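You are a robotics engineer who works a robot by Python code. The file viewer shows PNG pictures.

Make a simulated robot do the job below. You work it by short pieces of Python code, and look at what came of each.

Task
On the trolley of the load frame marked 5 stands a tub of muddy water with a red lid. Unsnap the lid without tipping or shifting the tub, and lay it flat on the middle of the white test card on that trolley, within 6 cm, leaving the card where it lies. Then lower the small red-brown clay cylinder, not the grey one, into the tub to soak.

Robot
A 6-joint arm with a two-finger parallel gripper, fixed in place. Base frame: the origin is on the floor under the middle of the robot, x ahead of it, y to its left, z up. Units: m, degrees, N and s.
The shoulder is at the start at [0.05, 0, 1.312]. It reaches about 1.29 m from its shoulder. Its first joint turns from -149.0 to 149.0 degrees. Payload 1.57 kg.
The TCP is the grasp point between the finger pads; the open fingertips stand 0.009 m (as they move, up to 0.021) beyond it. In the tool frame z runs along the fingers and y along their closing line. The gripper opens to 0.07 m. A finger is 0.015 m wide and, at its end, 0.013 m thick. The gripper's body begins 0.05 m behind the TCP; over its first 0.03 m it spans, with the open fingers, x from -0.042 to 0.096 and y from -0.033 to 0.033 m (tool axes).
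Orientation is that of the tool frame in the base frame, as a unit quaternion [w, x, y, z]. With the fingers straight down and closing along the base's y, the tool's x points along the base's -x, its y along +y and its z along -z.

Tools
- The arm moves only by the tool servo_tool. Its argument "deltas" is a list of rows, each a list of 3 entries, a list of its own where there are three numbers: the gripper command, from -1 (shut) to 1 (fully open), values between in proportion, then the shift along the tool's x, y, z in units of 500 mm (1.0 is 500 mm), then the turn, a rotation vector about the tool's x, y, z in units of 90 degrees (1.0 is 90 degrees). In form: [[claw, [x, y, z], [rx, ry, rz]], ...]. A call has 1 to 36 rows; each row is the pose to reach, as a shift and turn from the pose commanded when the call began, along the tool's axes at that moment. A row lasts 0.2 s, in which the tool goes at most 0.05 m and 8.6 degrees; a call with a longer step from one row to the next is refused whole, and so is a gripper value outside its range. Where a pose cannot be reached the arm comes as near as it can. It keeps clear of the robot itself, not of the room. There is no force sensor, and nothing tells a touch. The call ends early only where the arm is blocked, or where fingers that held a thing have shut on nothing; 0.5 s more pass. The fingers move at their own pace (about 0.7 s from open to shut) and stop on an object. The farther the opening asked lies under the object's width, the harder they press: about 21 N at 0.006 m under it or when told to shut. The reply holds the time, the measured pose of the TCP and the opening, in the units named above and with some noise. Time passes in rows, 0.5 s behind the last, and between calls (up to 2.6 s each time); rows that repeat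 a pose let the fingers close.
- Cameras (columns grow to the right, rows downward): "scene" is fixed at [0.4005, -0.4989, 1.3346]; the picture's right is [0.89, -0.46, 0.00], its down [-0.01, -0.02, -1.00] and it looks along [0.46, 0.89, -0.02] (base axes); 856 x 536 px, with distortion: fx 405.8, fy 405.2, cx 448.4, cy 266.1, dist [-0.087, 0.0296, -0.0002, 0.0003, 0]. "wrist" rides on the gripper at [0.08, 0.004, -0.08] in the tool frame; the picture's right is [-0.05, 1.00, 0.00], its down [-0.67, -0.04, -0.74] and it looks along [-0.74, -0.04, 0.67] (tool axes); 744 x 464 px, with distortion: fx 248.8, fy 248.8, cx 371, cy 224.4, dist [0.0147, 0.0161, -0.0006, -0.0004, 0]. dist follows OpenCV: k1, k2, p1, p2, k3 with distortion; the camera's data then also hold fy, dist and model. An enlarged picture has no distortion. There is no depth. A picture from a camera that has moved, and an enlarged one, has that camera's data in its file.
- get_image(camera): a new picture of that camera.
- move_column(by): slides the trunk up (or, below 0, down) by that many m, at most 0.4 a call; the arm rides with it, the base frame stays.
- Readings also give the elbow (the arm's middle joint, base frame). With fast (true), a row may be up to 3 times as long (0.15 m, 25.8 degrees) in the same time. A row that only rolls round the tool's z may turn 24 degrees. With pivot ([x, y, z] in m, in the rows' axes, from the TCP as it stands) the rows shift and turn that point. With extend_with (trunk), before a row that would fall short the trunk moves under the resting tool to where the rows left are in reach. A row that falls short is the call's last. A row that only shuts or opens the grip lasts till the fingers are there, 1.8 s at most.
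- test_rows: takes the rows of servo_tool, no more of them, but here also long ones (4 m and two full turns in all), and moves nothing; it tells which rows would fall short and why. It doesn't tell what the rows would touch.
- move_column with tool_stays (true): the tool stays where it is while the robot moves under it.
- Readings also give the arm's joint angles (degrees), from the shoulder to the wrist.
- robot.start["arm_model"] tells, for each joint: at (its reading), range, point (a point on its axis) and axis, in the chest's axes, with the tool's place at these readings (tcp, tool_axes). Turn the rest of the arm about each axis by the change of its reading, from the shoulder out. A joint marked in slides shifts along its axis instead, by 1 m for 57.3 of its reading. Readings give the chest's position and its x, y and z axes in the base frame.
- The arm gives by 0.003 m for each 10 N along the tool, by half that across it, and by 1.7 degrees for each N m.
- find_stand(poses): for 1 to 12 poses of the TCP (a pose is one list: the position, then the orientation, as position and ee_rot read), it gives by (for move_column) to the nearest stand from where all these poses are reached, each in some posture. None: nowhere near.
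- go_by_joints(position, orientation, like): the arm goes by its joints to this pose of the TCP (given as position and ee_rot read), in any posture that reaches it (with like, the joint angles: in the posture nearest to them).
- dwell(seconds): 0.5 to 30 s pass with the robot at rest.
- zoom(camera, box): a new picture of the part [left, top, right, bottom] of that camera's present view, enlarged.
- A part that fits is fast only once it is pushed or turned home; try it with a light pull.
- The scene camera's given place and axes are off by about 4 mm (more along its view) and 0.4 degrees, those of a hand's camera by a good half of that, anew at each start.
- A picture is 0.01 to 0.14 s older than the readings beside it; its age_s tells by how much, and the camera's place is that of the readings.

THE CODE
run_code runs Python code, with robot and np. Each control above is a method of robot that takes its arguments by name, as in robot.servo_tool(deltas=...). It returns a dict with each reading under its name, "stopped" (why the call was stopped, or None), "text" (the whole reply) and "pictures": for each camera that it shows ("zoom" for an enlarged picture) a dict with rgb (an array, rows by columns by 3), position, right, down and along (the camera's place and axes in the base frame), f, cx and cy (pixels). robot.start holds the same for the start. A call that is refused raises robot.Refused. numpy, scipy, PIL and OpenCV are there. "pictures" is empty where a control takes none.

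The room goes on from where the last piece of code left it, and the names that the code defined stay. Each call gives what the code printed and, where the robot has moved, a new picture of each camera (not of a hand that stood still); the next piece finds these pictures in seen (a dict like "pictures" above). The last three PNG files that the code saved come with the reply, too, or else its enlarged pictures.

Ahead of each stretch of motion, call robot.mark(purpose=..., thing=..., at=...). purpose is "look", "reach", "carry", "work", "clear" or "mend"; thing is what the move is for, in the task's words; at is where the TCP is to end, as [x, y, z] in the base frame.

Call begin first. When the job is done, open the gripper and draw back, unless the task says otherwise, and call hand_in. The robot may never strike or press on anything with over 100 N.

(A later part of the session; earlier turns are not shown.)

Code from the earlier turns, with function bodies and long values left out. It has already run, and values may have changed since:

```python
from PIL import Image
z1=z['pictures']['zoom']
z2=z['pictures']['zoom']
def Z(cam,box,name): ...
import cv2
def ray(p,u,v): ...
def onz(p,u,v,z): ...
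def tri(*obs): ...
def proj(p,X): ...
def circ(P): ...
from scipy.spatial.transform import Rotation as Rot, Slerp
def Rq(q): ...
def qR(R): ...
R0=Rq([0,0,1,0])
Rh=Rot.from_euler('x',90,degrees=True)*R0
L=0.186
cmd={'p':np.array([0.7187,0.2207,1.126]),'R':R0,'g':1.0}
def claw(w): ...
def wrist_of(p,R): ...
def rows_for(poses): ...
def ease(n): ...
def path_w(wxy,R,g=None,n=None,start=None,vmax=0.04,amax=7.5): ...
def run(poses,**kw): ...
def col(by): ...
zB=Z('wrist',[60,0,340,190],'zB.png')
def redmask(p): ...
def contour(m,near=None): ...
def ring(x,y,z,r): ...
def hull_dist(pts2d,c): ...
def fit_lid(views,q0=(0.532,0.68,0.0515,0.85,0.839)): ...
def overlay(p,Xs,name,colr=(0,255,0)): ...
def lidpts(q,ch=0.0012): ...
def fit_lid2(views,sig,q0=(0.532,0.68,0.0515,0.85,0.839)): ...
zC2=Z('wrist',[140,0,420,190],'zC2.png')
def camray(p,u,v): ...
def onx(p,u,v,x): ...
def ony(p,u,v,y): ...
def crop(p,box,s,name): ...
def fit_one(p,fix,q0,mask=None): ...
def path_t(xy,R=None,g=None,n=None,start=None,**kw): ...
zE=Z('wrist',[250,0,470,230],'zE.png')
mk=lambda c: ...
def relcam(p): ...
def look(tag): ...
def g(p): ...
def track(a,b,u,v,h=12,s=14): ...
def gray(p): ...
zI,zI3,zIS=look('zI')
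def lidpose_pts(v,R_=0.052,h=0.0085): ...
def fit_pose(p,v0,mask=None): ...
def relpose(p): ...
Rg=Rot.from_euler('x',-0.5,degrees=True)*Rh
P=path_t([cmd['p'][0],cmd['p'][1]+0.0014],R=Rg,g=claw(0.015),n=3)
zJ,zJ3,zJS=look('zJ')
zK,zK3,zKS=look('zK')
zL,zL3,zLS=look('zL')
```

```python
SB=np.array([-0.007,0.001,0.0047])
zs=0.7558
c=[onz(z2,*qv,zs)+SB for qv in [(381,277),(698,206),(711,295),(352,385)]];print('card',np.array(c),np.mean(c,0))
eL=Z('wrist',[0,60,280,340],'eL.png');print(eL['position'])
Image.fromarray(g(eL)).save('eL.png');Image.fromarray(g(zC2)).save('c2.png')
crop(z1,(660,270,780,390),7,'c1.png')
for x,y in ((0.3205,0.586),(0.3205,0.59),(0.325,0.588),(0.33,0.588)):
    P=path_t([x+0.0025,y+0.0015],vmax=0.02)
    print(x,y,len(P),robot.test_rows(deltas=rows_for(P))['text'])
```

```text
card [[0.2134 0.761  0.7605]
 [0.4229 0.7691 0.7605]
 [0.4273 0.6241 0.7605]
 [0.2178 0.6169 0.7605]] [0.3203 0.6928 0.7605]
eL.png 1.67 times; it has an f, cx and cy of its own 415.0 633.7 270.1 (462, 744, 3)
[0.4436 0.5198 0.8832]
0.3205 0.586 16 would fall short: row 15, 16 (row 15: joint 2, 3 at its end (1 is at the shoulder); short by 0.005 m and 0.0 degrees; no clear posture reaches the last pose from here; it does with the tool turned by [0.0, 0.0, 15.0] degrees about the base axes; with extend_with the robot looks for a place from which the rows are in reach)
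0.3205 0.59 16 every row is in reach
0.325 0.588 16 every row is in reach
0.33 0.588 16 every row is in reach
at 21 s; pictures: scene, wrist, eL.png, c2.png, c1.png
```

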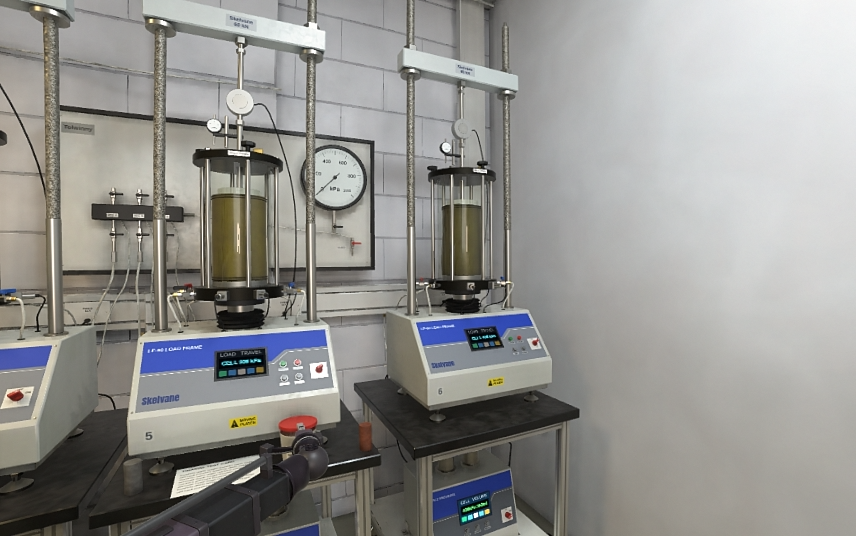

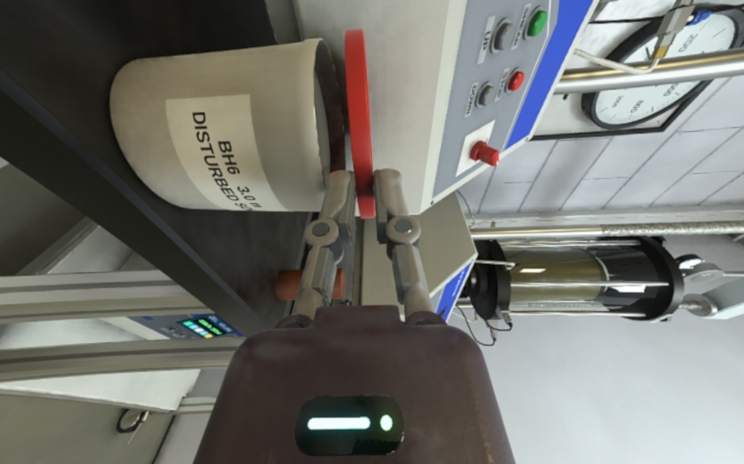

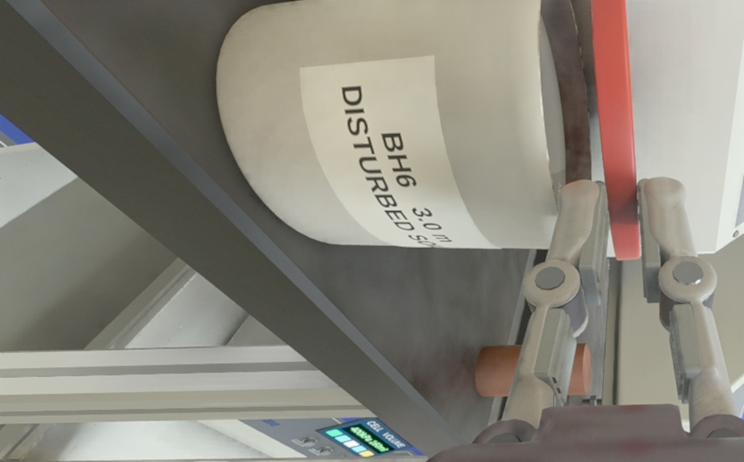

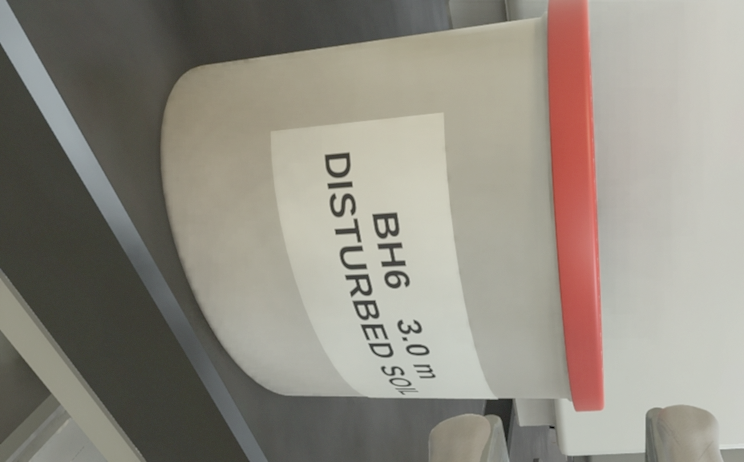

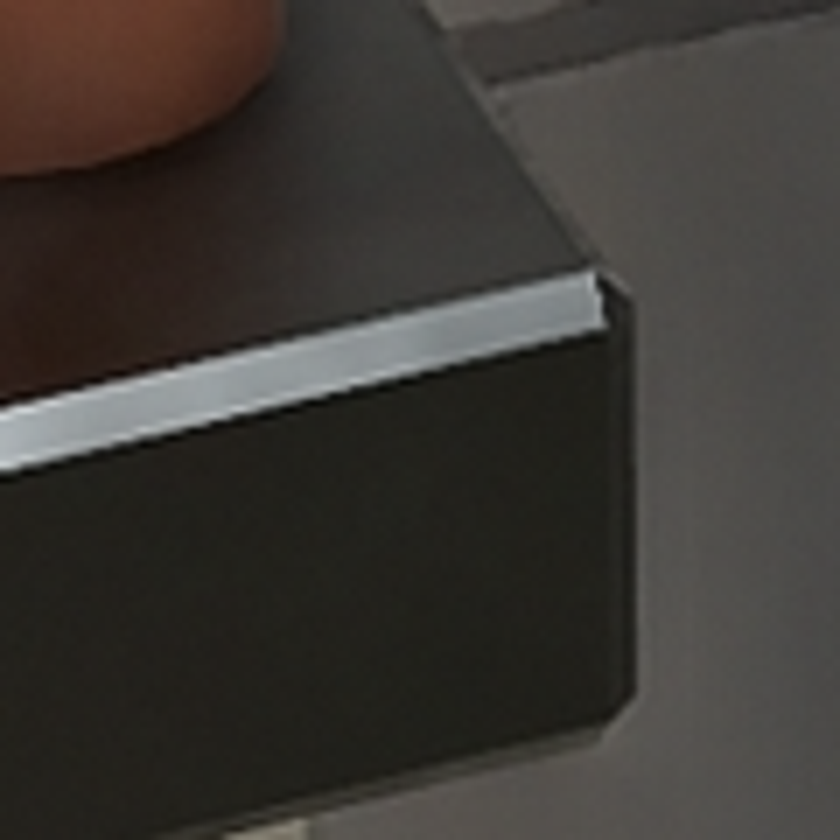

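```python
robot.mark(purpose='carry',thing='red lid, to the white test card',at=[0.326,0.594,0.766])
Rg=Rot.from_euler('x',0.9,degrees=True)*Rh
P=path_t([0.326+0.0025,0.592+0.0015],R=Rg,vmax=0.024)
print(len(P),robot.test_rows(deltas=rows_for(P))['text'])
r=run(P)
wM=robot.get_image(camera='wrist')['pictures']['wrist'];Image.fromarray(wM['rgb']).save('wM.png')
eM=robot.zoom(camera='wrist',box=[0,0,400,330])['pictures']['zoom']
if r['stopped'] is None and r['width']>0.007:
    r=col(-0.097)
    eN=Z('wrist',[200,0,480,320],'eN.png')
    sN=Z('scene',[160,430,280,510],'sN.png')
```

```text
13 every row is in reach
clock: 23.7
position: [0.3244, 0.592, 0.8834]
ee_rot: [0.002, -0.001, 0.703, 0.711]
width: 0.0093
joint angles: [-56.0, 0.0, 0.5, 0.1, 91.3, -33.9, -1.3]
elbow: [0.2683, 0.3261, 0.8811]
joints allow a turn about the tool's z of: [170.0, -170.0]
trunk travel left (down, up): [-0.375, 0.595]
chest position: [-0.002, -0.0002, 0.8812]
chest axes: [[1.0, 0.0, 0.0002], [0.0, 1.0, -0.0001], [-0.0002, 0.0001, 1.0]]
stopped None cmd [0.3285 0.5935 0.8829]
clock: 25.1
position: [0.3257, 0.5927, 0.7833]
ee_rot: [0.001, 0.0, 0.701, 0.713]
width: 0.0093
joint angles: [-55.9, 0.0, 0.5, 0.1, 91.7, -34.0, -1.5]
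elbow: [0.2716, 0.3241, 0.7833]
trunk travel left (down, up): [-0.278, 0.692]
chest position: [0.0001, 0.0, 0.7812]
chest axes: [[1.0, 0.0, 0.0001], [0.0, 1.0, -0.0002], [-0.0001, 0.0002, 1.0]]
stopped None cmd [0.3285 0.5935 0.7859]
eN.png 1.47 times; it has an f, cx and cy of its own 365.2 416.2 321.6 (462, 744, 3)
sN.png 5.93 times; it has an f, cx and cy of its own 2406.5 1849.3 -1001.1 (537, 856, 3)
at 25 s; pictures: scene, wrist, wM.png, eN.png, sN.png
```

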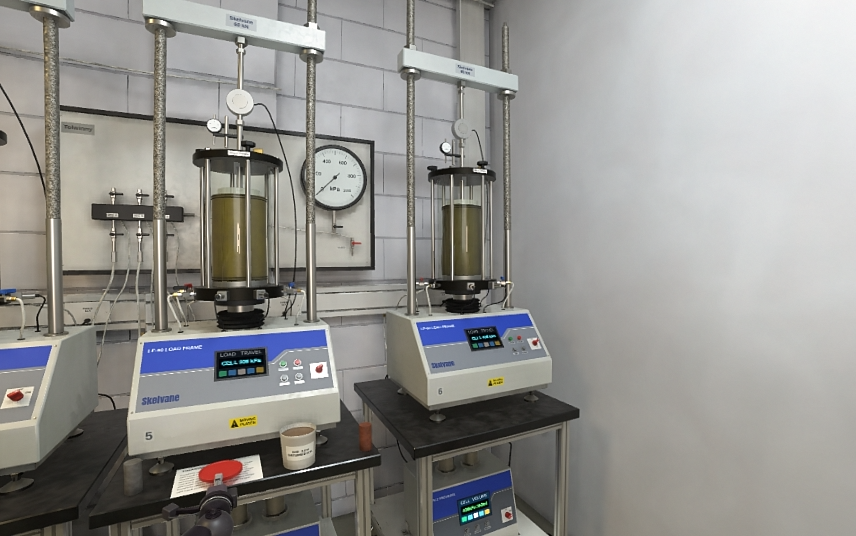

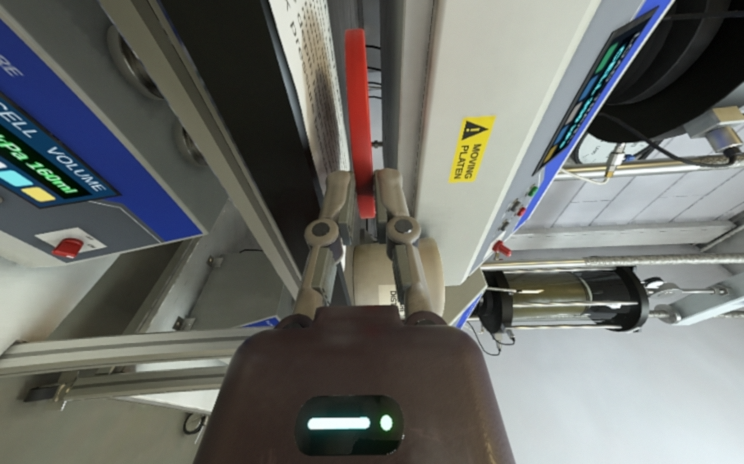

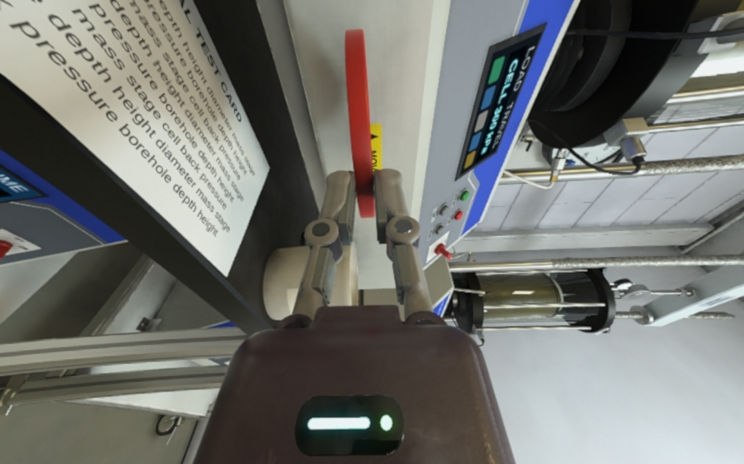

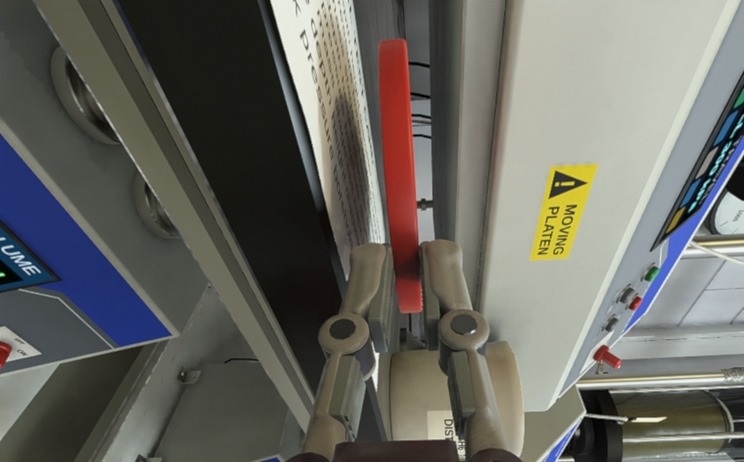

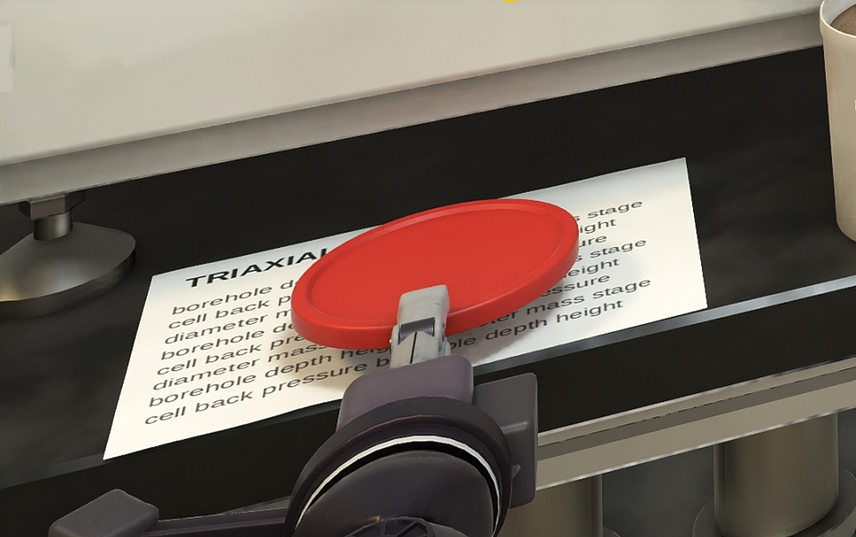

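```python
def slope(p,pts):
    out=[]
    for u,v in pts:
        o,d=ray(p,u,v);out.append(d[2]/d[1])
    return p['position'][1:],np.array(out)
def edges(p,v,u0,u1):
    a=cv2.GaussianBlur(p['rgb'].astype(np.float32),(0,0),0.8)[v,u0:u1,2];d=np.gradient(np.log(a+5))
    return [(u0+i,round(float(d[i]),2)) for i in range(1,len(d)-1) if abs(d[i])>0.04 and abs(d[i])>=abs(d[i-1]) and abs(d[i])>abs(d[i+1])]
print(edges(eN,10,240,290),edges(eN,150,280,330))
print(edges(zC2,100,10,90),edges(zC2,400,190,260))
print(edges(eL,100,90,160),edges(eL,350,330,400))
print(edges(zB,220,10,90),edges(zB,420,170,260))
print(edges(zE,30,0,10))
zN=Z('wrist',[140,0,470,230],'zN.png');relpose(zN)
print('card corners',tri((wM,226,277),(sN,707,306)),tri((wM,269,168),(sN,685,158)))
print(wM['position'],eN['position'])
```

```text
[(260, 0.33), (267, -0.24), (272, 0.73)] [(299, 0.62), (309, -0.26), (312, 0.59), (321, -0.1)]
[(33, 0.46), (63, -0.4)] [(213, 0.26), (233, -0.12)]
[(107, 0.11), (136, -0.09)] [(361, 0.14), (377, -0.1)]
[(21, 0.15), (51, -0.09)] [(201, 0.13), (225, -0.06)]
[]
zN.png 2.06 times; it has an f, cx and cy of its own 511.8 502.3 450.1 (462, 744, 3)
rel [ 0.0788  0.1422 -0.0061] tilt [-0.8733 -0.1561] 0.47
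card corners (array([0.4335, 0.6262, 0.7531]), [0.0016886629460817692, 0.001688662946081925]) (array([0.4298, 0.7829, 0.7493]), [0.0003098475721439131, 0.00030984757214390975])
[0.2436 0.5111 0.8871] [0.2448 0.5105 0.7867]
at 25 s; pictures: zN.png
```

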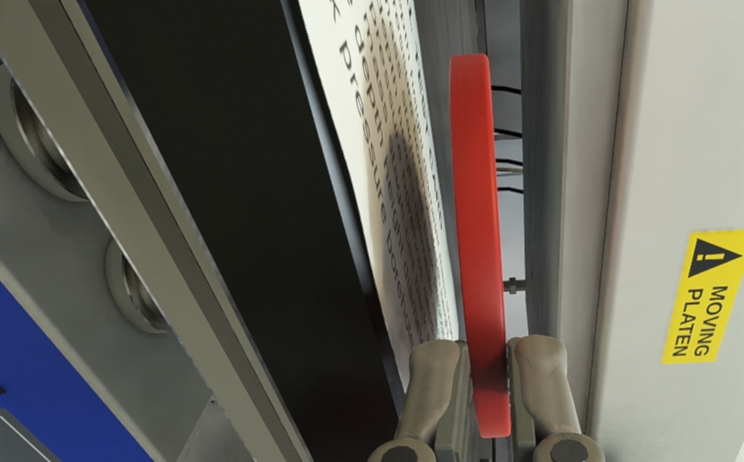

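```python
def line_yz(obs):
    A=[];b=[]
    for p,pts in obs:
        o,s=slope(p,pts);print('  ',o,s)
        for k in s: A.append([k,-1]);b.append(k*o[0]-o[1])
    x,res,_,_=np.linalg.lstsq(np.array(A),np.array(b),rcond=None);return x,np.array(A)@x-b
print('chamfer low',line_yz([(eN,[(260,10),(299,150)]),(zC2,[(33,100),(213,400)]),(eL,[(107,100),(361,350)]),(zB,[(21,220),(201,420)])]))
print('chamfer top',line_yz([(eN,[(271,10),(311,150)]),(zC2,[(63,100),(233,400)]),(eL,[(136,100),(377,350)]),(zB,[(51,220),(225,420)])]))
o,d=ray(zN,470,366);print('pad tip',o+d*0.0789/d[0])
```

```text
[0.5105 0.7867] [-0.3158 -0.3178]
   [0.4755 0.8588] [-0.7591 -0.7589]
   [0.5198 0.8832] [-1.3448 -1.3536]
   [0.476  0.9169] [-1.1707 -1.1741]
chamfer low (array([0.6161, 0.7528]), array([ 0.0005,  0.0003, -0.0007, -0.0007,  0.0009,  0.    ,  0.0001,
       -0.0004]))
   [0.5105 0.7867] [-0.293  -0.2859]
   [0.4755 0.8588] [-0.7189 -0.7207]
   [0.5198 0.8832] [-1.272  -1.2793]
   [0.476  0.9169] [-1.1249 -1.1266]
chamfer top (array([0.6202, 0.7548]), array([-0.0003,  0.0005, -0.    , -0.0003,  0.0007, -0.0001, -0.0001,
       -0.0004]))
pad tip [0.3237 0.6091 0.7765]
at 25 s; pictures: none, as the robot has not moved
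```

```python
r=run(path_t([cmd['p'][0]-0.002,cmd['p'][1]+0.0045],n=2))
r=col(-0.0195)
zO=Z('wrist',[240,0,470,230],'zO.png');relpose(zO)
zO3=Z('wrist',[300,130,430,230],'zO3.png');Image.fromarray(g(zO3)).save('zO3.png')
sO=Z('scene',[160,430,280,510],'sO.png')
```

```text
clock: 25.9
position: [0.3235, 0.5991, 0.7858]
ee_rot: [0.001, 0.0, 0.702, 0.713]
width: 0.0093
joint angles: [-56.5, 0.0, 0.6, 0.2, 91.6, -33.4, -1.4]
elbow: [0.2657, 0.331, 0.782]
joints allow a turn about the tool's z of: [170.0, -170.0]
trunk travel left (down, up): [-0.278, 0.692]
chest position: [-0.0007, 0.001, 0.7833]
chest axes: [[1.0, 0.0, 0.0002], [0.0, 1.0, -0.0001], [-0.0002, 0.0001, 1.0]]
stopped None cmd [0.3265 0.598  0.7859]
clock: 26.7
position: [0.3232, 0.5991, 0.7656]
ee_rot: [0.001, 0.0, 0.701, 0.713]
width: 0.0093
joint angles: [-56.5, 0.0, 0.6, 0.2, 91.8, -33.4, -1.6]
elbow: [0.2634, 0.3263, 0.7644]
trunk travel left (down, up): [-0.258, 0.712]
chest position: [0.0002, -0.0002, 0.7618]
chest axes: [[1.0, 0.0, 0.0002], [0.0, 1.0, 0.0], [-0.0002, 0.0, 1.0]]
stopped None cmd [0.3265 0.598  0.7664]
zO.png 2.05 times; it has an f, cx and cy of its own 510.5 404.1 450.1 (462, 744, 3)
rel [ 0.0795  0.143  -0.0062] tilt [-0.6423  0.0145] 0.82
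zO3.png 4.63 times; it has an f, cx and cy of its own 1152.8 399.6 435.9 (462, 744, 3)
sO.png 5.93 times; it has an f, cx and cy of its own 2406.5 1849.3 -1001.1 (537, 856, 3)
at 27 s; pictures: scene, wrist, zO.png, zO3.png, sO.png
```

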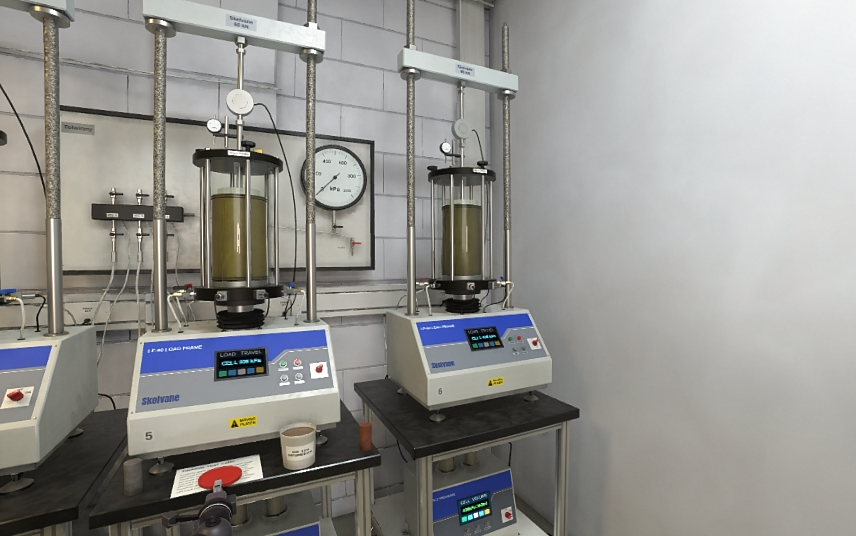

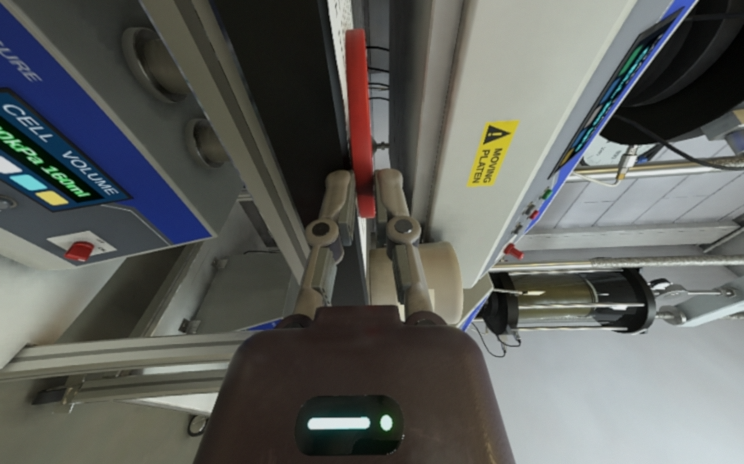

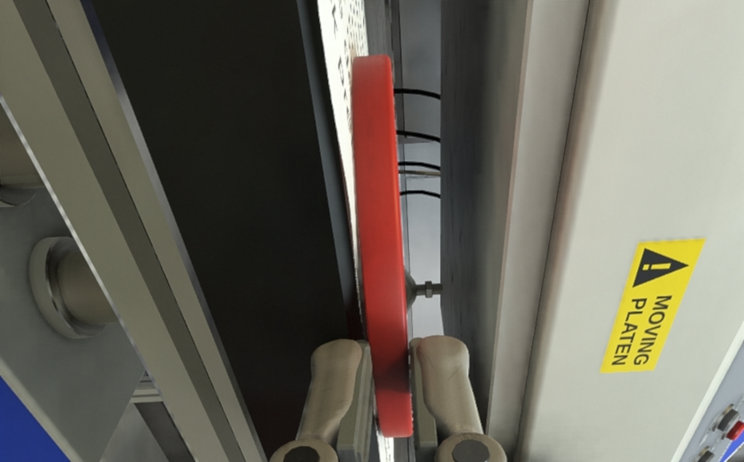

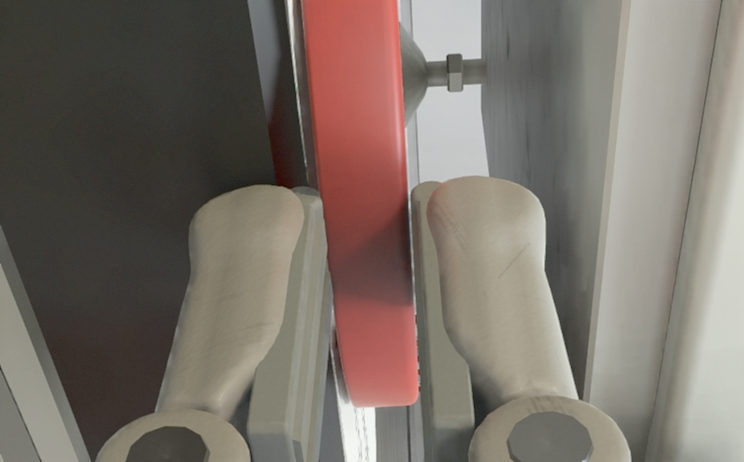

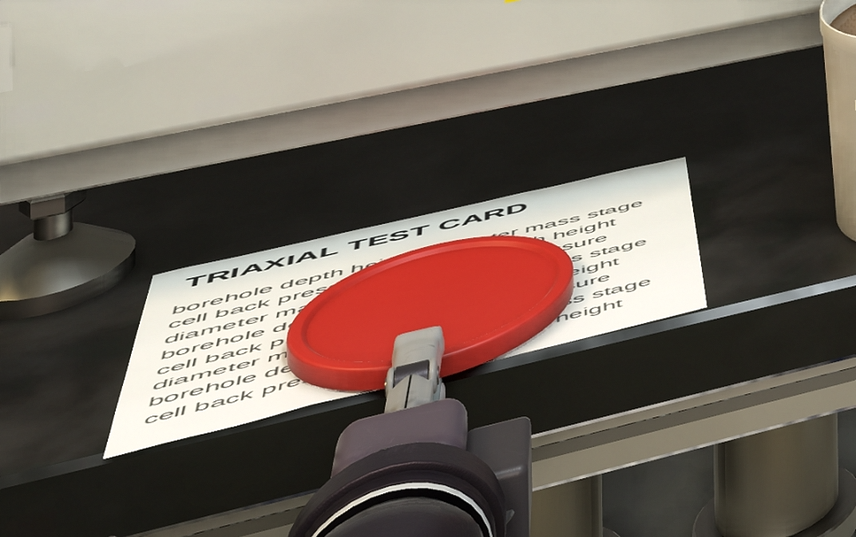

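```python
robot.mark(purpose='clear',thing='red lid on the test card',at=[0.37,0.57,0.766])
P=[(cmd['p'],cmd['R'],claw(0.022))]
P+=path_t([cmd['p'][0]+0.045,cmd['p'][1]-0.030],g=claw(0.056),n=4,start=P[-1])
t=robot.test_rows(deltas=rows_for(P));print(t['text'])
if t['text'].startswith('every'):
    r=run(P)
sP=Z('scene',[160,430,280,510],'sP.png')
sT=Z('scene',[270,415,340,475],'sT.png')
sC=Z('scene',[335,410,395,460],'sC.png')
```

```text
every row is in reach
clock: 28.4
position: [0.3681, 0.568, 0.7652]
ee_rot: [0.0, -0.001, 0.702, 0.712]
width: 0.0557
joint angles: [-50.2, 0.0, 0.7, 0.3, 91.3, -39.8, -1.1]
elbow: [0.3023, 0.3054, 0.7597]
joints allow a turn about the tool's z of: [170.0, -170.0]
trunk travel left (down, up): [-0.258, 0.712]
chest position: [0.0001, -0.0002, 0.7623]
chest axes: [[1.0, 0.0, 0.0002], [0.0, 1.0, -0.0001], [-0.0002, 0.0001, 1.0]]
stopped None cmd [0.3715 0.568  0.7664]
sP.png 5.93 times; it has an f, cx and cy of its own 2406.5 1849.3 -1001.1 (537, 856, 3)
sT.png 8.22 times; it has an f, cx and cy of its own 3337.2 1643.4 -1249.0 (537, 856, 3)
sC.png 10.06 times; it has an f, cx and cy of its own 4081.3 1285.3 -1467.6 (537, 856, 3)
at 28 s; pictures: scene, wrist, sP.png, sT.png, sC.png
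```

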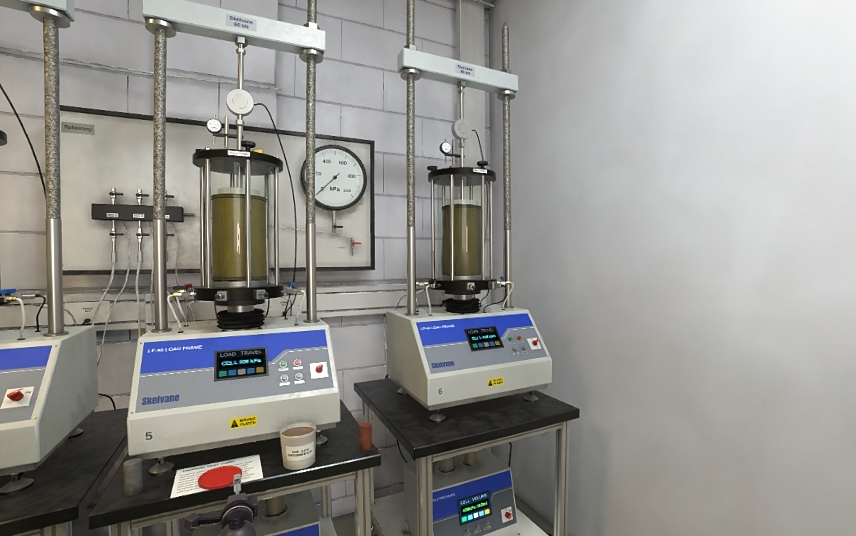

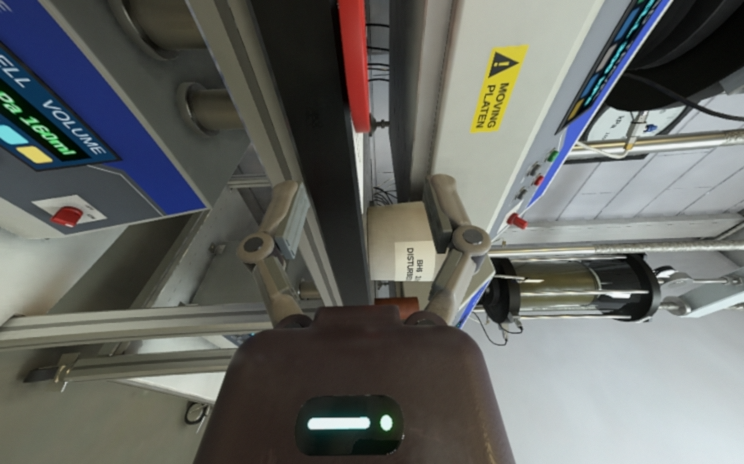

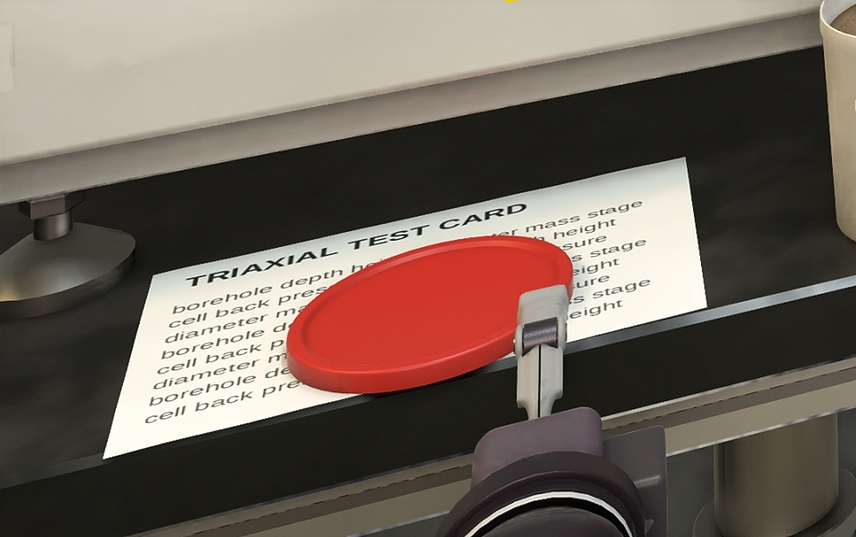

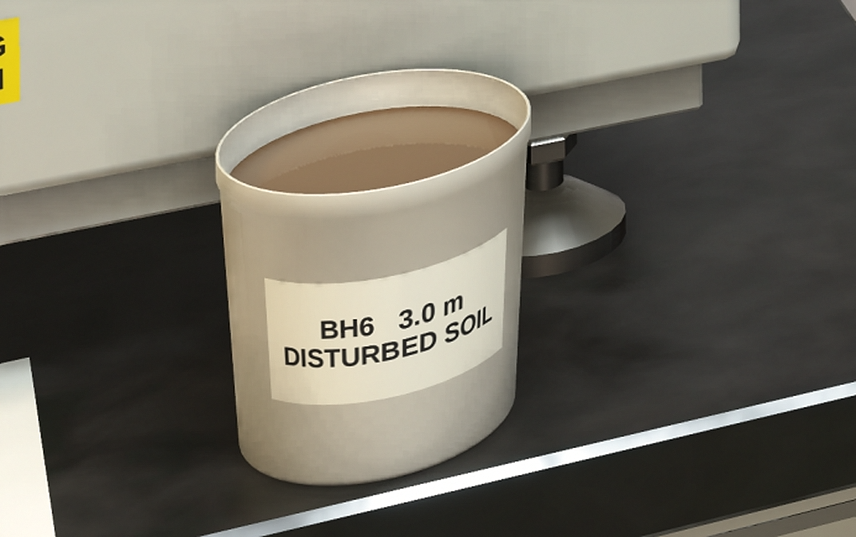

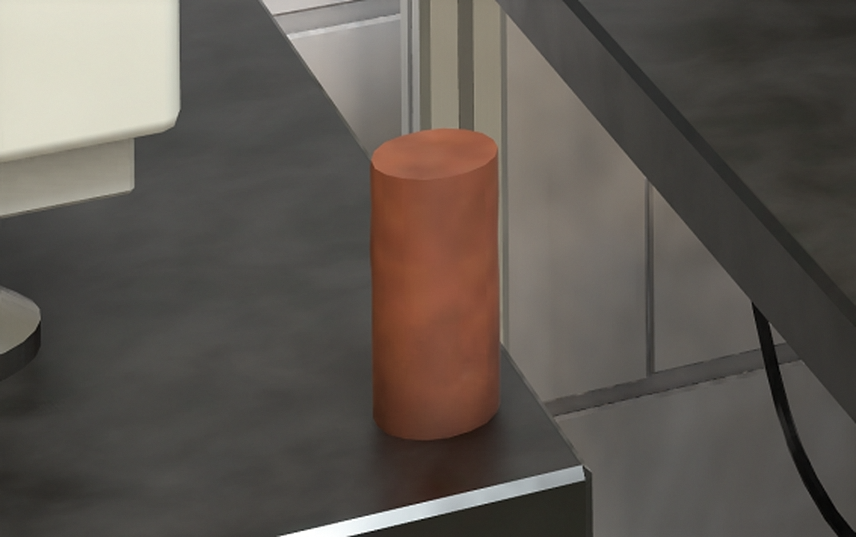

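```python
ql,e=fit_one(sP,[2,3,4],np.array([0.33,0.667,0.052,zs+0.009,zs+0.0005]),lambda c:(c[:,0]<500)|(c[:,1]<280))
cc=np.mean([onz(sP,*uv,zs) for uv in [(153,275),(685,158),(707,307),(104,459)]],0)
print('lid',ql,e,'card',cc,'dist',np.linalg.norm(ql[:2]-cc[:2]))
print('cyl bottom',circ([onz(sC,*uv,zs) for uv in [(374,420),(385,432),(400,437),(420,440),(445,438),(470,431),(490,419),(499,408)]]))
for zl in (0.828,0.831,0.834):
    print(' top',zl,circ([onz(sC,*uv,zl) for uv in [(371,160),(380,173),(400,179),(425,179),(455,176),(480,167),(497,150),(488,136),(465,129),(440,129),(410,134),(385,145)]]))
for zl in (0.849,0.851,0.853):
    print(' rim',zl,circ([onz(sT,*uv,zl) for uv in [(216,157),(230,180),(270,193),(320,196),(380,190),(440,176),(490,155),(520,132),(531,108),(515,85),(480,72),(430,69),(370,74),(310,88),(260,110),(228,135)]]))
print('water far',ony(sT,430,106,0.7185),'rim far',ony(sT,430,69,0.720))
```

```text
lid [0.3313 0.6654 0.052  0.7648 0.7563] 0.7872184483083422 card [0.3272 0.6924 0.7558] dist 0.027261279742021877
cyl bottom (array([0.7255, 0.6732, 0.0181]), np.float64(0.00023067647611905995))
 top 0.828 (array([0.7279, 0.682 , 0.0181]), np.float64(0.0007657535759852847))
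 top 0.831 (array([0.7259, 0.6751, 0.018 ]), np.float64(0.0007612189113121032))
 top 0.834 (array([0.724 , 0.6681, 0.0179]), np.float64(0.0007566842466338354))
 rim 0.849 (array([0.5328, 0.6795, 0.0489]), np.float64(0.0012099721878600922))
 rim 0.851 (array([0.5323, 0.6747, 0.0487]), np.float64(0.0012049887770166565))
 rim 0.853 (array([0.5317, 0.6698, 0.0485]), np.float64(0.0012000053659132204))
water far [0.5547 0.7185 0.8377] rim far [0.555  0.72   0.8501]
at 28 s; pictures: none, as the robot has not moved
```

```python
robot.mark(purpose='reach',thing='small red-brown clay cylinder',at=[0.719,0.674,0.838])
r=col(0.32)
cmd['p']=cmd['p']+np.array([-0.003,0,0])
def swing(wxy,R,n,lead=0.85):
    w0=wrist_of(cmd['p'],cmd['R']);w1=np.array([*wxy,w0[2]]);rv=(R*cmd['R'].inv()).as_rotvec();out=[]
    for t in np.arange(1,n+1)/n:
        s=0.5-0.5*np.cos(np.pi*t);a=0.5-0.5*np.cos(np.pi*min(1,t/lead))
        Rs=Rot.from_rotvec(rv*a)*cmd['R'];out.append((w0+(w1-w0)*s+L*Rs.as_matrix()[:,2],Rs,cmd['g']))
    return out
P=swing([0.719,0.674],R0,21)
print(np.array([p[0] for p in P])[::2])
t=robot.test_rows(deltas=rows_for(P));print(t['text'])
if t['text'].startswith('every'):
    r=run(P)
    wQ=Z('wrist',[240,40,500,280],'wQ.png')
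    sQ=Z('scene',[320,370,410,460],'sQ.png')
```

```text
clock: 32.5
position: [0.3678, 0.568, 1.0856]
ee_rot: [0.001, 0.0, 0.702, 0.712]
width: 0.0557
joint angles: [-50.3, 0.0, 0.7, 0.3, 91.4, -39.7, -1.1]
elbow: [0.3058, 0.3057, 1.0824]
trunk travel left (down, up): [-0.578, 0.392]
chest position: [0.0002, 0.0002, 1.0827]
chest axes: [[1.0, 0.0, 0.0002], [0.0, 1.0, -0.0001], [-0.0002, 0.0001, 1.0]]
stopped None cmd [0.3715 0.568  1.0864]
[[0.3705 0.5697 1.0841]
 [0.3859 0.5817 1.0664]
 [0.4153 0.6002 1.0335]
 [0.4561 0.617  0.9921]
 [0.5048 0.6267 0.9516]
 [0.5568 0.6297 0.9212]
 [0.6078 0.6313 0.9043]
 [0.653  0.6372 0.8984]
 [0.6885 0.6503 0.8975]
 [0.7112 0.6675 0.8975]
 [0.719  0.674  0.8975]]
every row is in reach
clock: 36.9
position: [0.7187, 0.6737, 0.8968]
ee_rot: [-0.002, 0.002, 1.0, 0.0]
width: 0.0557
joint angles: [-45.2, 0.0, 13.6, 13.3, 0.2, -90.1, 45.3]
elbow: [0.6479, 0.6004, 1.0827]
joints allow a turn about the tool's z of: [120.0, -210.0]
trunk travel left (down, up): [-0.578, 0.392]
chest position: [0.0003, 0.0002, 1.0827]
chest axes: [[1.0, 0.0, 0.0001], [0.0, 1.0, -0.0001], [-0.0001, 0.0001, 1.0]]
stopped None cmd [0.719  0.674  0.8975]
wQ.png 1.94 times; it has an f, cx and cy of its own 483.8 373.7 353.5 (462, 744, 3)
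sQ.png 5.65 times; it has an f, cx and cy of its own 2294.5 910.5 -592.3 (537, 856, 3)
at 37 s; pictures: scene, wrist, wQ.png, sQ.png
```

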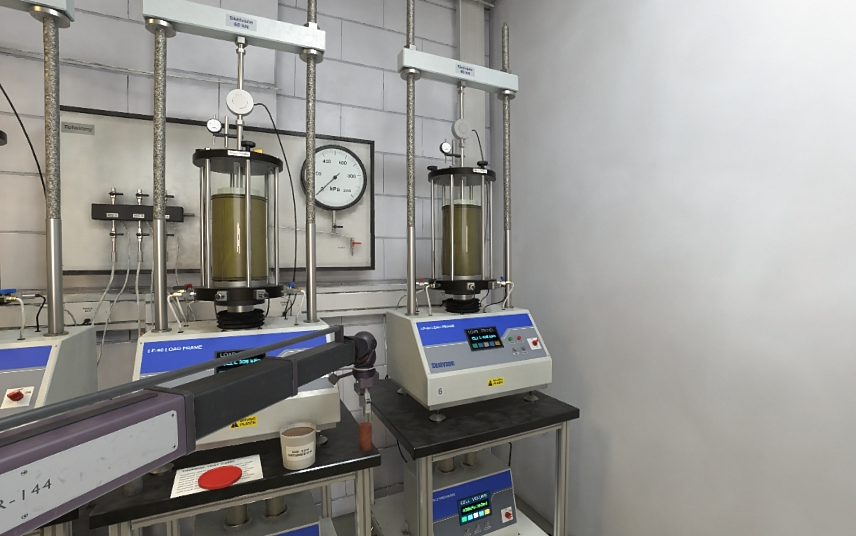

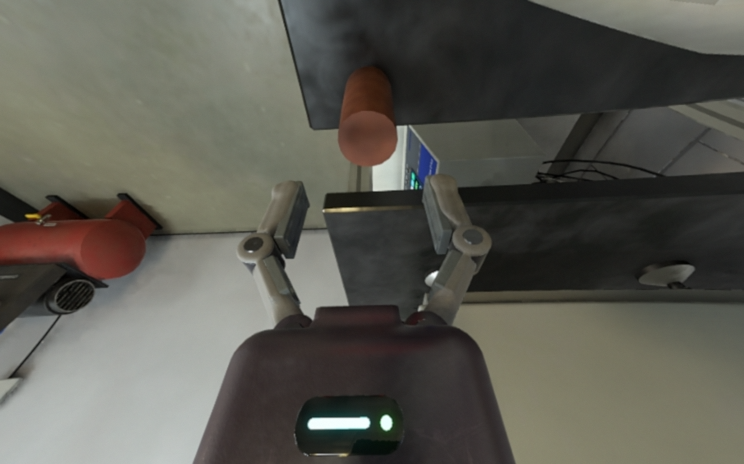

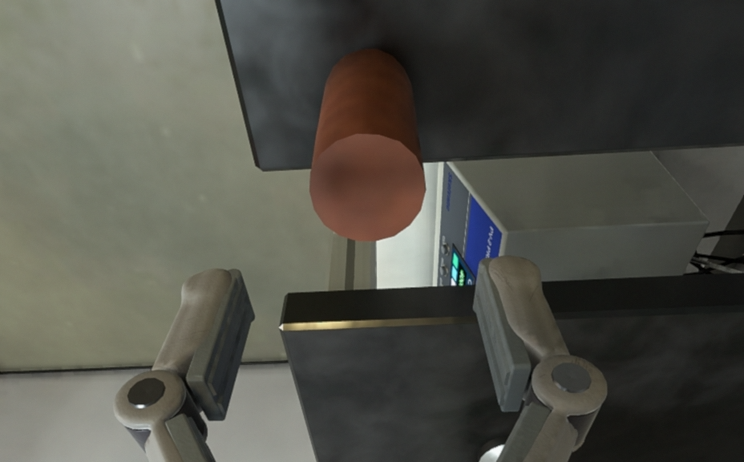

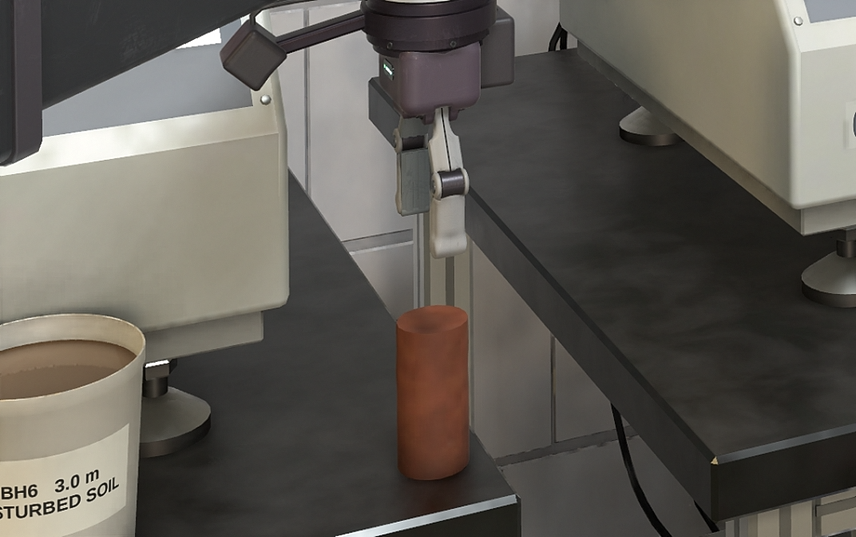

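```python
CAMT=np.array([0.0789,0.0073,-0.078])
def cal(p,r):
    p=dict(p);p['position']=np.array(r['position'])+Rq(r['ee_rot']).apply(CAMT);return p
pq=cal(wQ,r)
for zl in (0.834,0.8365,0.839):
    print(zl,circ([onz(pq,*uv,zl) for uv in [(310,185),(316,160),(332,143),(355,134),(380,135),(402,145),(419,163),(425,188),(419,213),(402,232),(375,241),(345,238),(322,220)]]))
print('near finger',ony(sQ,449,255,0.674-0.037),'far',ony(sQ,416,213,0.674+0.028))
```

```text
0.834 (array([0.7198, 0.6748, 0.0185]), np.float64(0.0003949567747471884))
0.8365 (array([0.7184, 0.6749, 0.0182]), np.float64(0.0003879596983766727))
0.839 (array([0.717 , 0.6751, 0.0179]), np.float64(0.00038096262200570247))
near finger [0.7241 0.637  0.8786] far [0.7248 0.702  0.8784]
at 37 s; pictures: none, as the robot has not moved
```

```python
r=col(-0.056)
r=run([(cmd['p'],cmd['R'],claw(0.044)),(cmd['p'],cmd['R'],claw(0.0315))])
rg=r
wR=Z('wrist',[240,40,500,280],'wR.png')
sR=Z('scene',[320,370,410,460],'sR.png')
```

```text
clock: 38.1
position: [0.7174, 0.6746, 0.8409]
ee_rot: [-0.002, 0.002, 1.0, 0.001]
width: 0.0557
joint angles: [-45.2, 0.0, 13.6, 13.3, 0.2, -90.1, 45.3]
elbow: [0.6495, 0.6004, 1.0287]
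trunk travel left (down, up): [-0.522, 0.448]
chest position: [0.0001, -0.0004, 1.0279]
chest axes: [[1.0, 0.0, 0.0001], [0.0, 1.0, 0.0], [-0.0001, 0.0, 1.0]]
stopped None cmd [0.719  0.674  0.8415]
clock: 39.7
position: [0.7179, 0.6745, 0.8409]
ee_rot: [-0.002, 0.002, 1.0, 0.001]
width: 0.0368
joint angles: [-45.2, 0.0, 13.6, 13.3, 0.2, -90.1, 45.3]
elbow: [0.6475, 0.6006, 1.0287]
joints allow a turn about the tool's z of: [120.0, -210.0]
trunk travel left (down, up): [-0.522, 0.448]
chest position: [0.0001, -0.0003, 1.028]
chest axes: [[1.0, 0.0, 0.0001], [0.0, 1.0, -0.0001], [-0.0001, 0.0001, 1.0]]
stopped None cmd [0.719  0.674  0.8415]
wR.png 1.94 times; it has an f, cx and cy of its own 483.8 373.7 353.5 (462, 744, 3)
sR.png 5.65 times; it has an f, cx and cy of its own 2294.5 910.5 -592.3 (537, 856, 3)
at 40 s; pictures: scene, wrist, wR.png, sR.png
```

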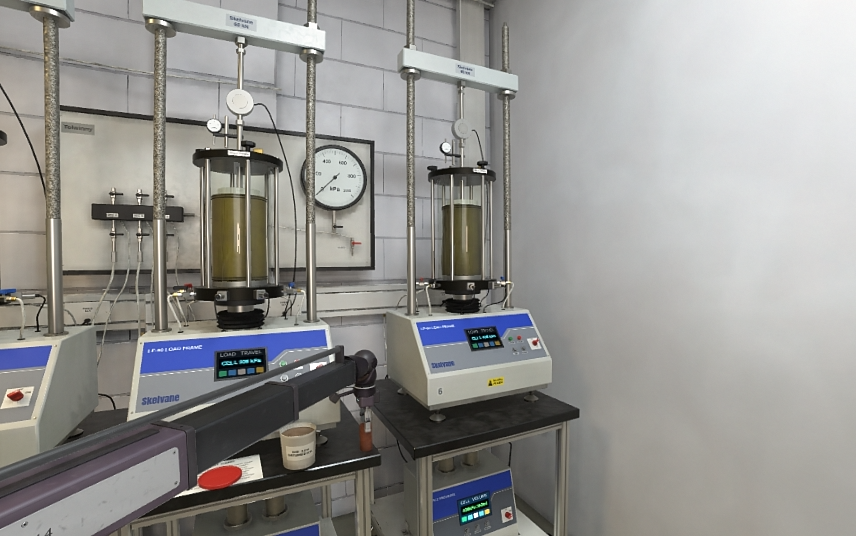

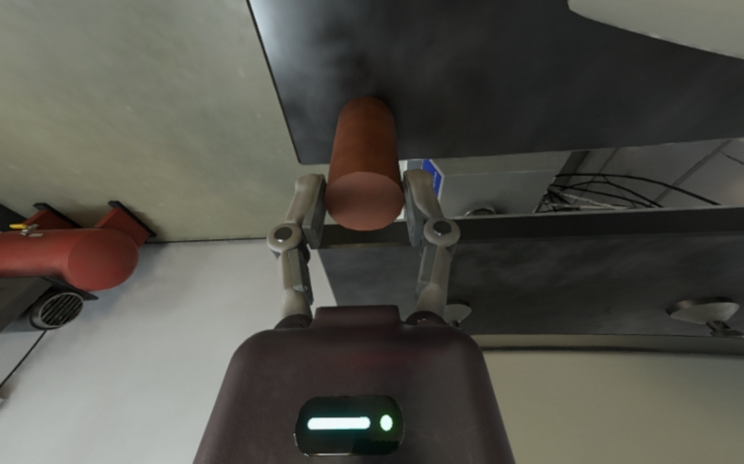

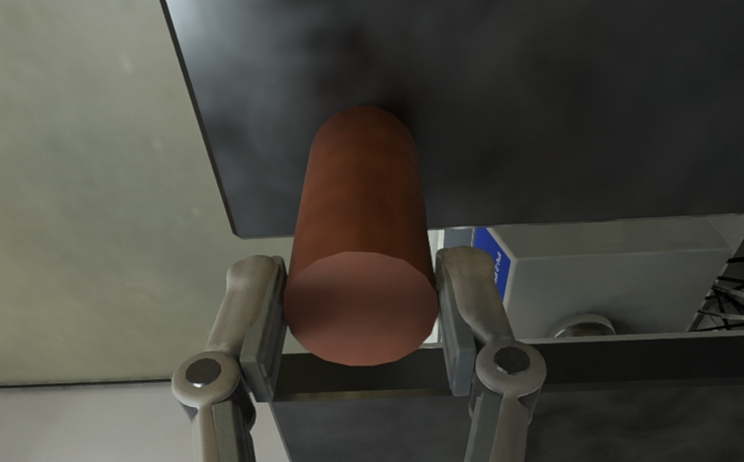

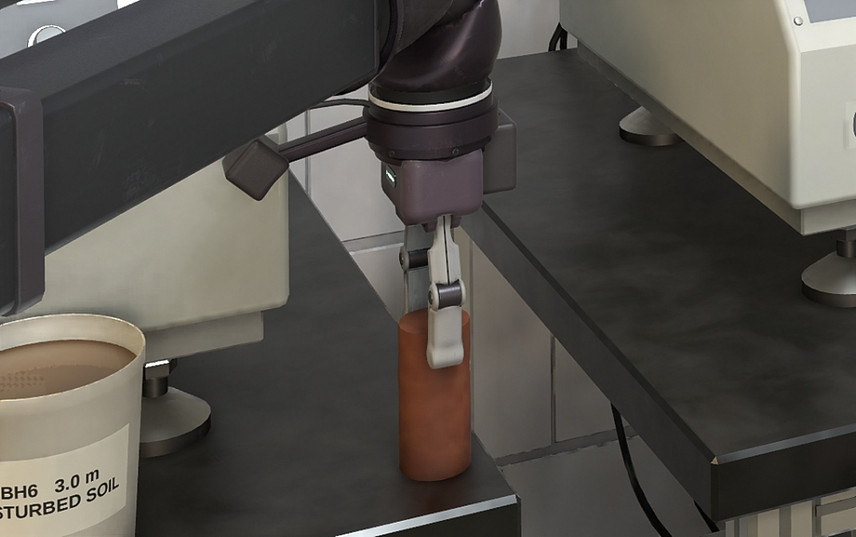

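```python
robot.mark(purpose='carry',thing='small red-brown clay cylinder, into the tub',at=[0.525,0.673,0.844])
r=col(0.12)
if r['width']>0.034:
    r=run(path_t([0.5255,0.6725],vmax=0.03))
wS=Z('wrist',[220,0,520,260],'wS.png')
sS=Z('scene',[250,350,350,475],'sS.png')
```

```text
clock: 41.6
position: [0.7188, 0.6725, 0.9386]
ee_rot: [-0.002, 0.002, 1.0, 0.0]
width: 0.0313
joint angles: [-45.2, 0.0, 13.6, 13.3, 0.1, -90.1, 45.3]
elbow: [0.6491, 0.6059, 1.1266]
trunk travel left (down, up): [-0.621, 0.349]
chest position: [0.0002, -0.0004, 1.1249]
chest axes: [[1.0, 0.0, -0.0001], [0.0, 1.0, -0.0002], [0.0001, 0.0002, 1.0]]
stopped: the held thing left the tool; the commanded pose is now the measured one
stopped the held thing left the tool; the commanded pose is now the measured one cmd [0.719  0.674  0.9615]
wS.png 1.81 times; it has an f, cx and cy of its own 450.6 373.4 397.2 (462, 744, 3)
sS.png 4.03 times; it has an f, cx and cy of its own 1636.9 1044.8 -342.2 (537, 856, 3)
at 42 s; pictures: scene, wrist, wS.png, sS.png
```

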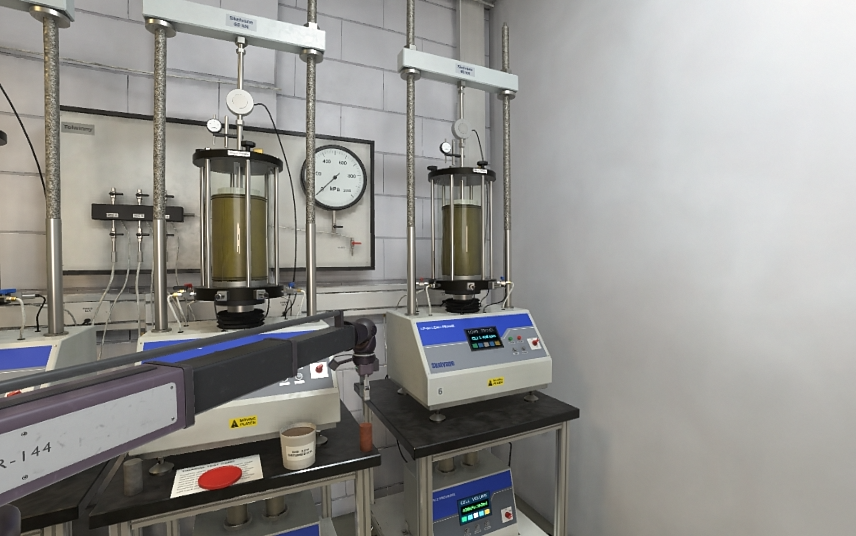

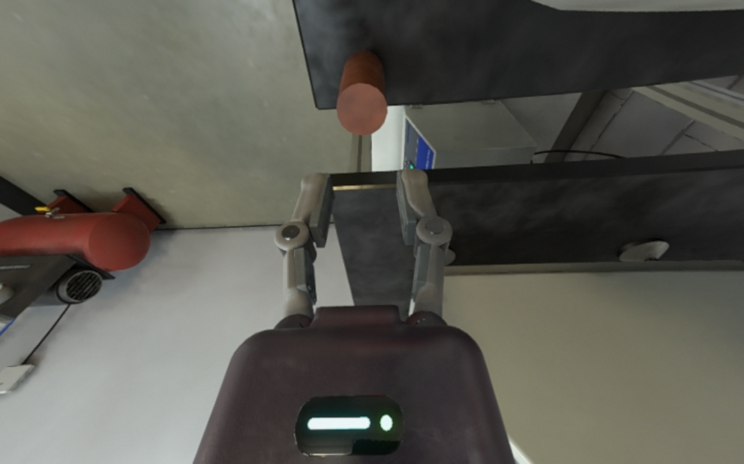

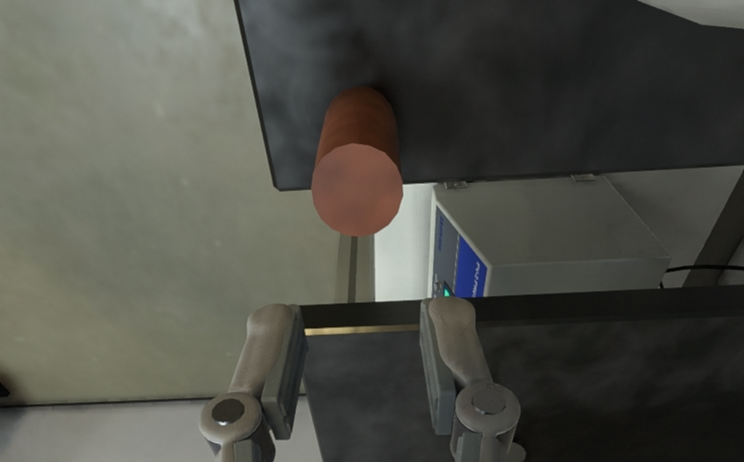

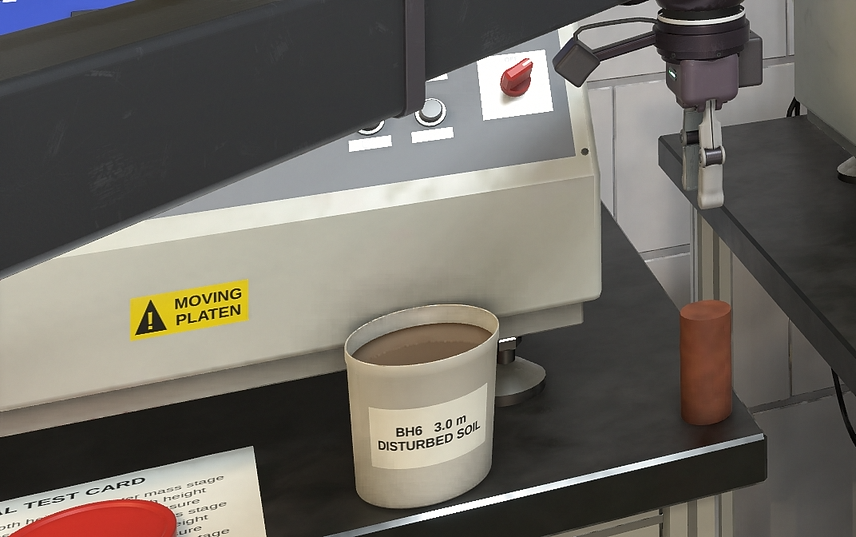

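```python
cmd['p']=np.array(r['position']);cmd['R']=Rq(r['ee_rot'])
sC2=Z('scene',[335,410,395,460],'sC2.png')
wS2=Z('wrist',[300,40,430,145],'wS2.png')
print(track(sC,sC2,435,150,h=70,s=20),track(sC,sC2,435,420,h=70,s=20))
print('on grip',track(sQ,sR,433,465,h=40,s=10),track(sQ,sR,400,325,h=10,s=8),track(sQ,sR,468,400,h=10,s=8))
Image.fromarray(np.hstack([sQ['rgb'][270:500,370:500],sR['rgb'][270:500,370:500]])).resize((1300,1150),Image.BICUBIC).save('sC2.png')
Image.fromarray(g(wR)[200:420,200:530]).resize((1320,880),Image.BICUBIC).save('c2.png')
```

```text
sC2.png 10.06 times; it has an f, cx and cy of its own 4081.3 1285.3 -1467.6 (537, 856, 3)
wS2.png 4.49 times; it has an f, cx and cy of its own 1117.9 398.4 817.2 (462, 744, 3)
(0.125, 3.625, 0.939) (4.0, -0.75, 0.959)
on grip (1.625, 0.0, 0.979) (1.75, 1.375, 0.789) (5.125, -4.75, 0.827)
at 42 s; pictures: wS2.png, sC2.png, c2.png
```

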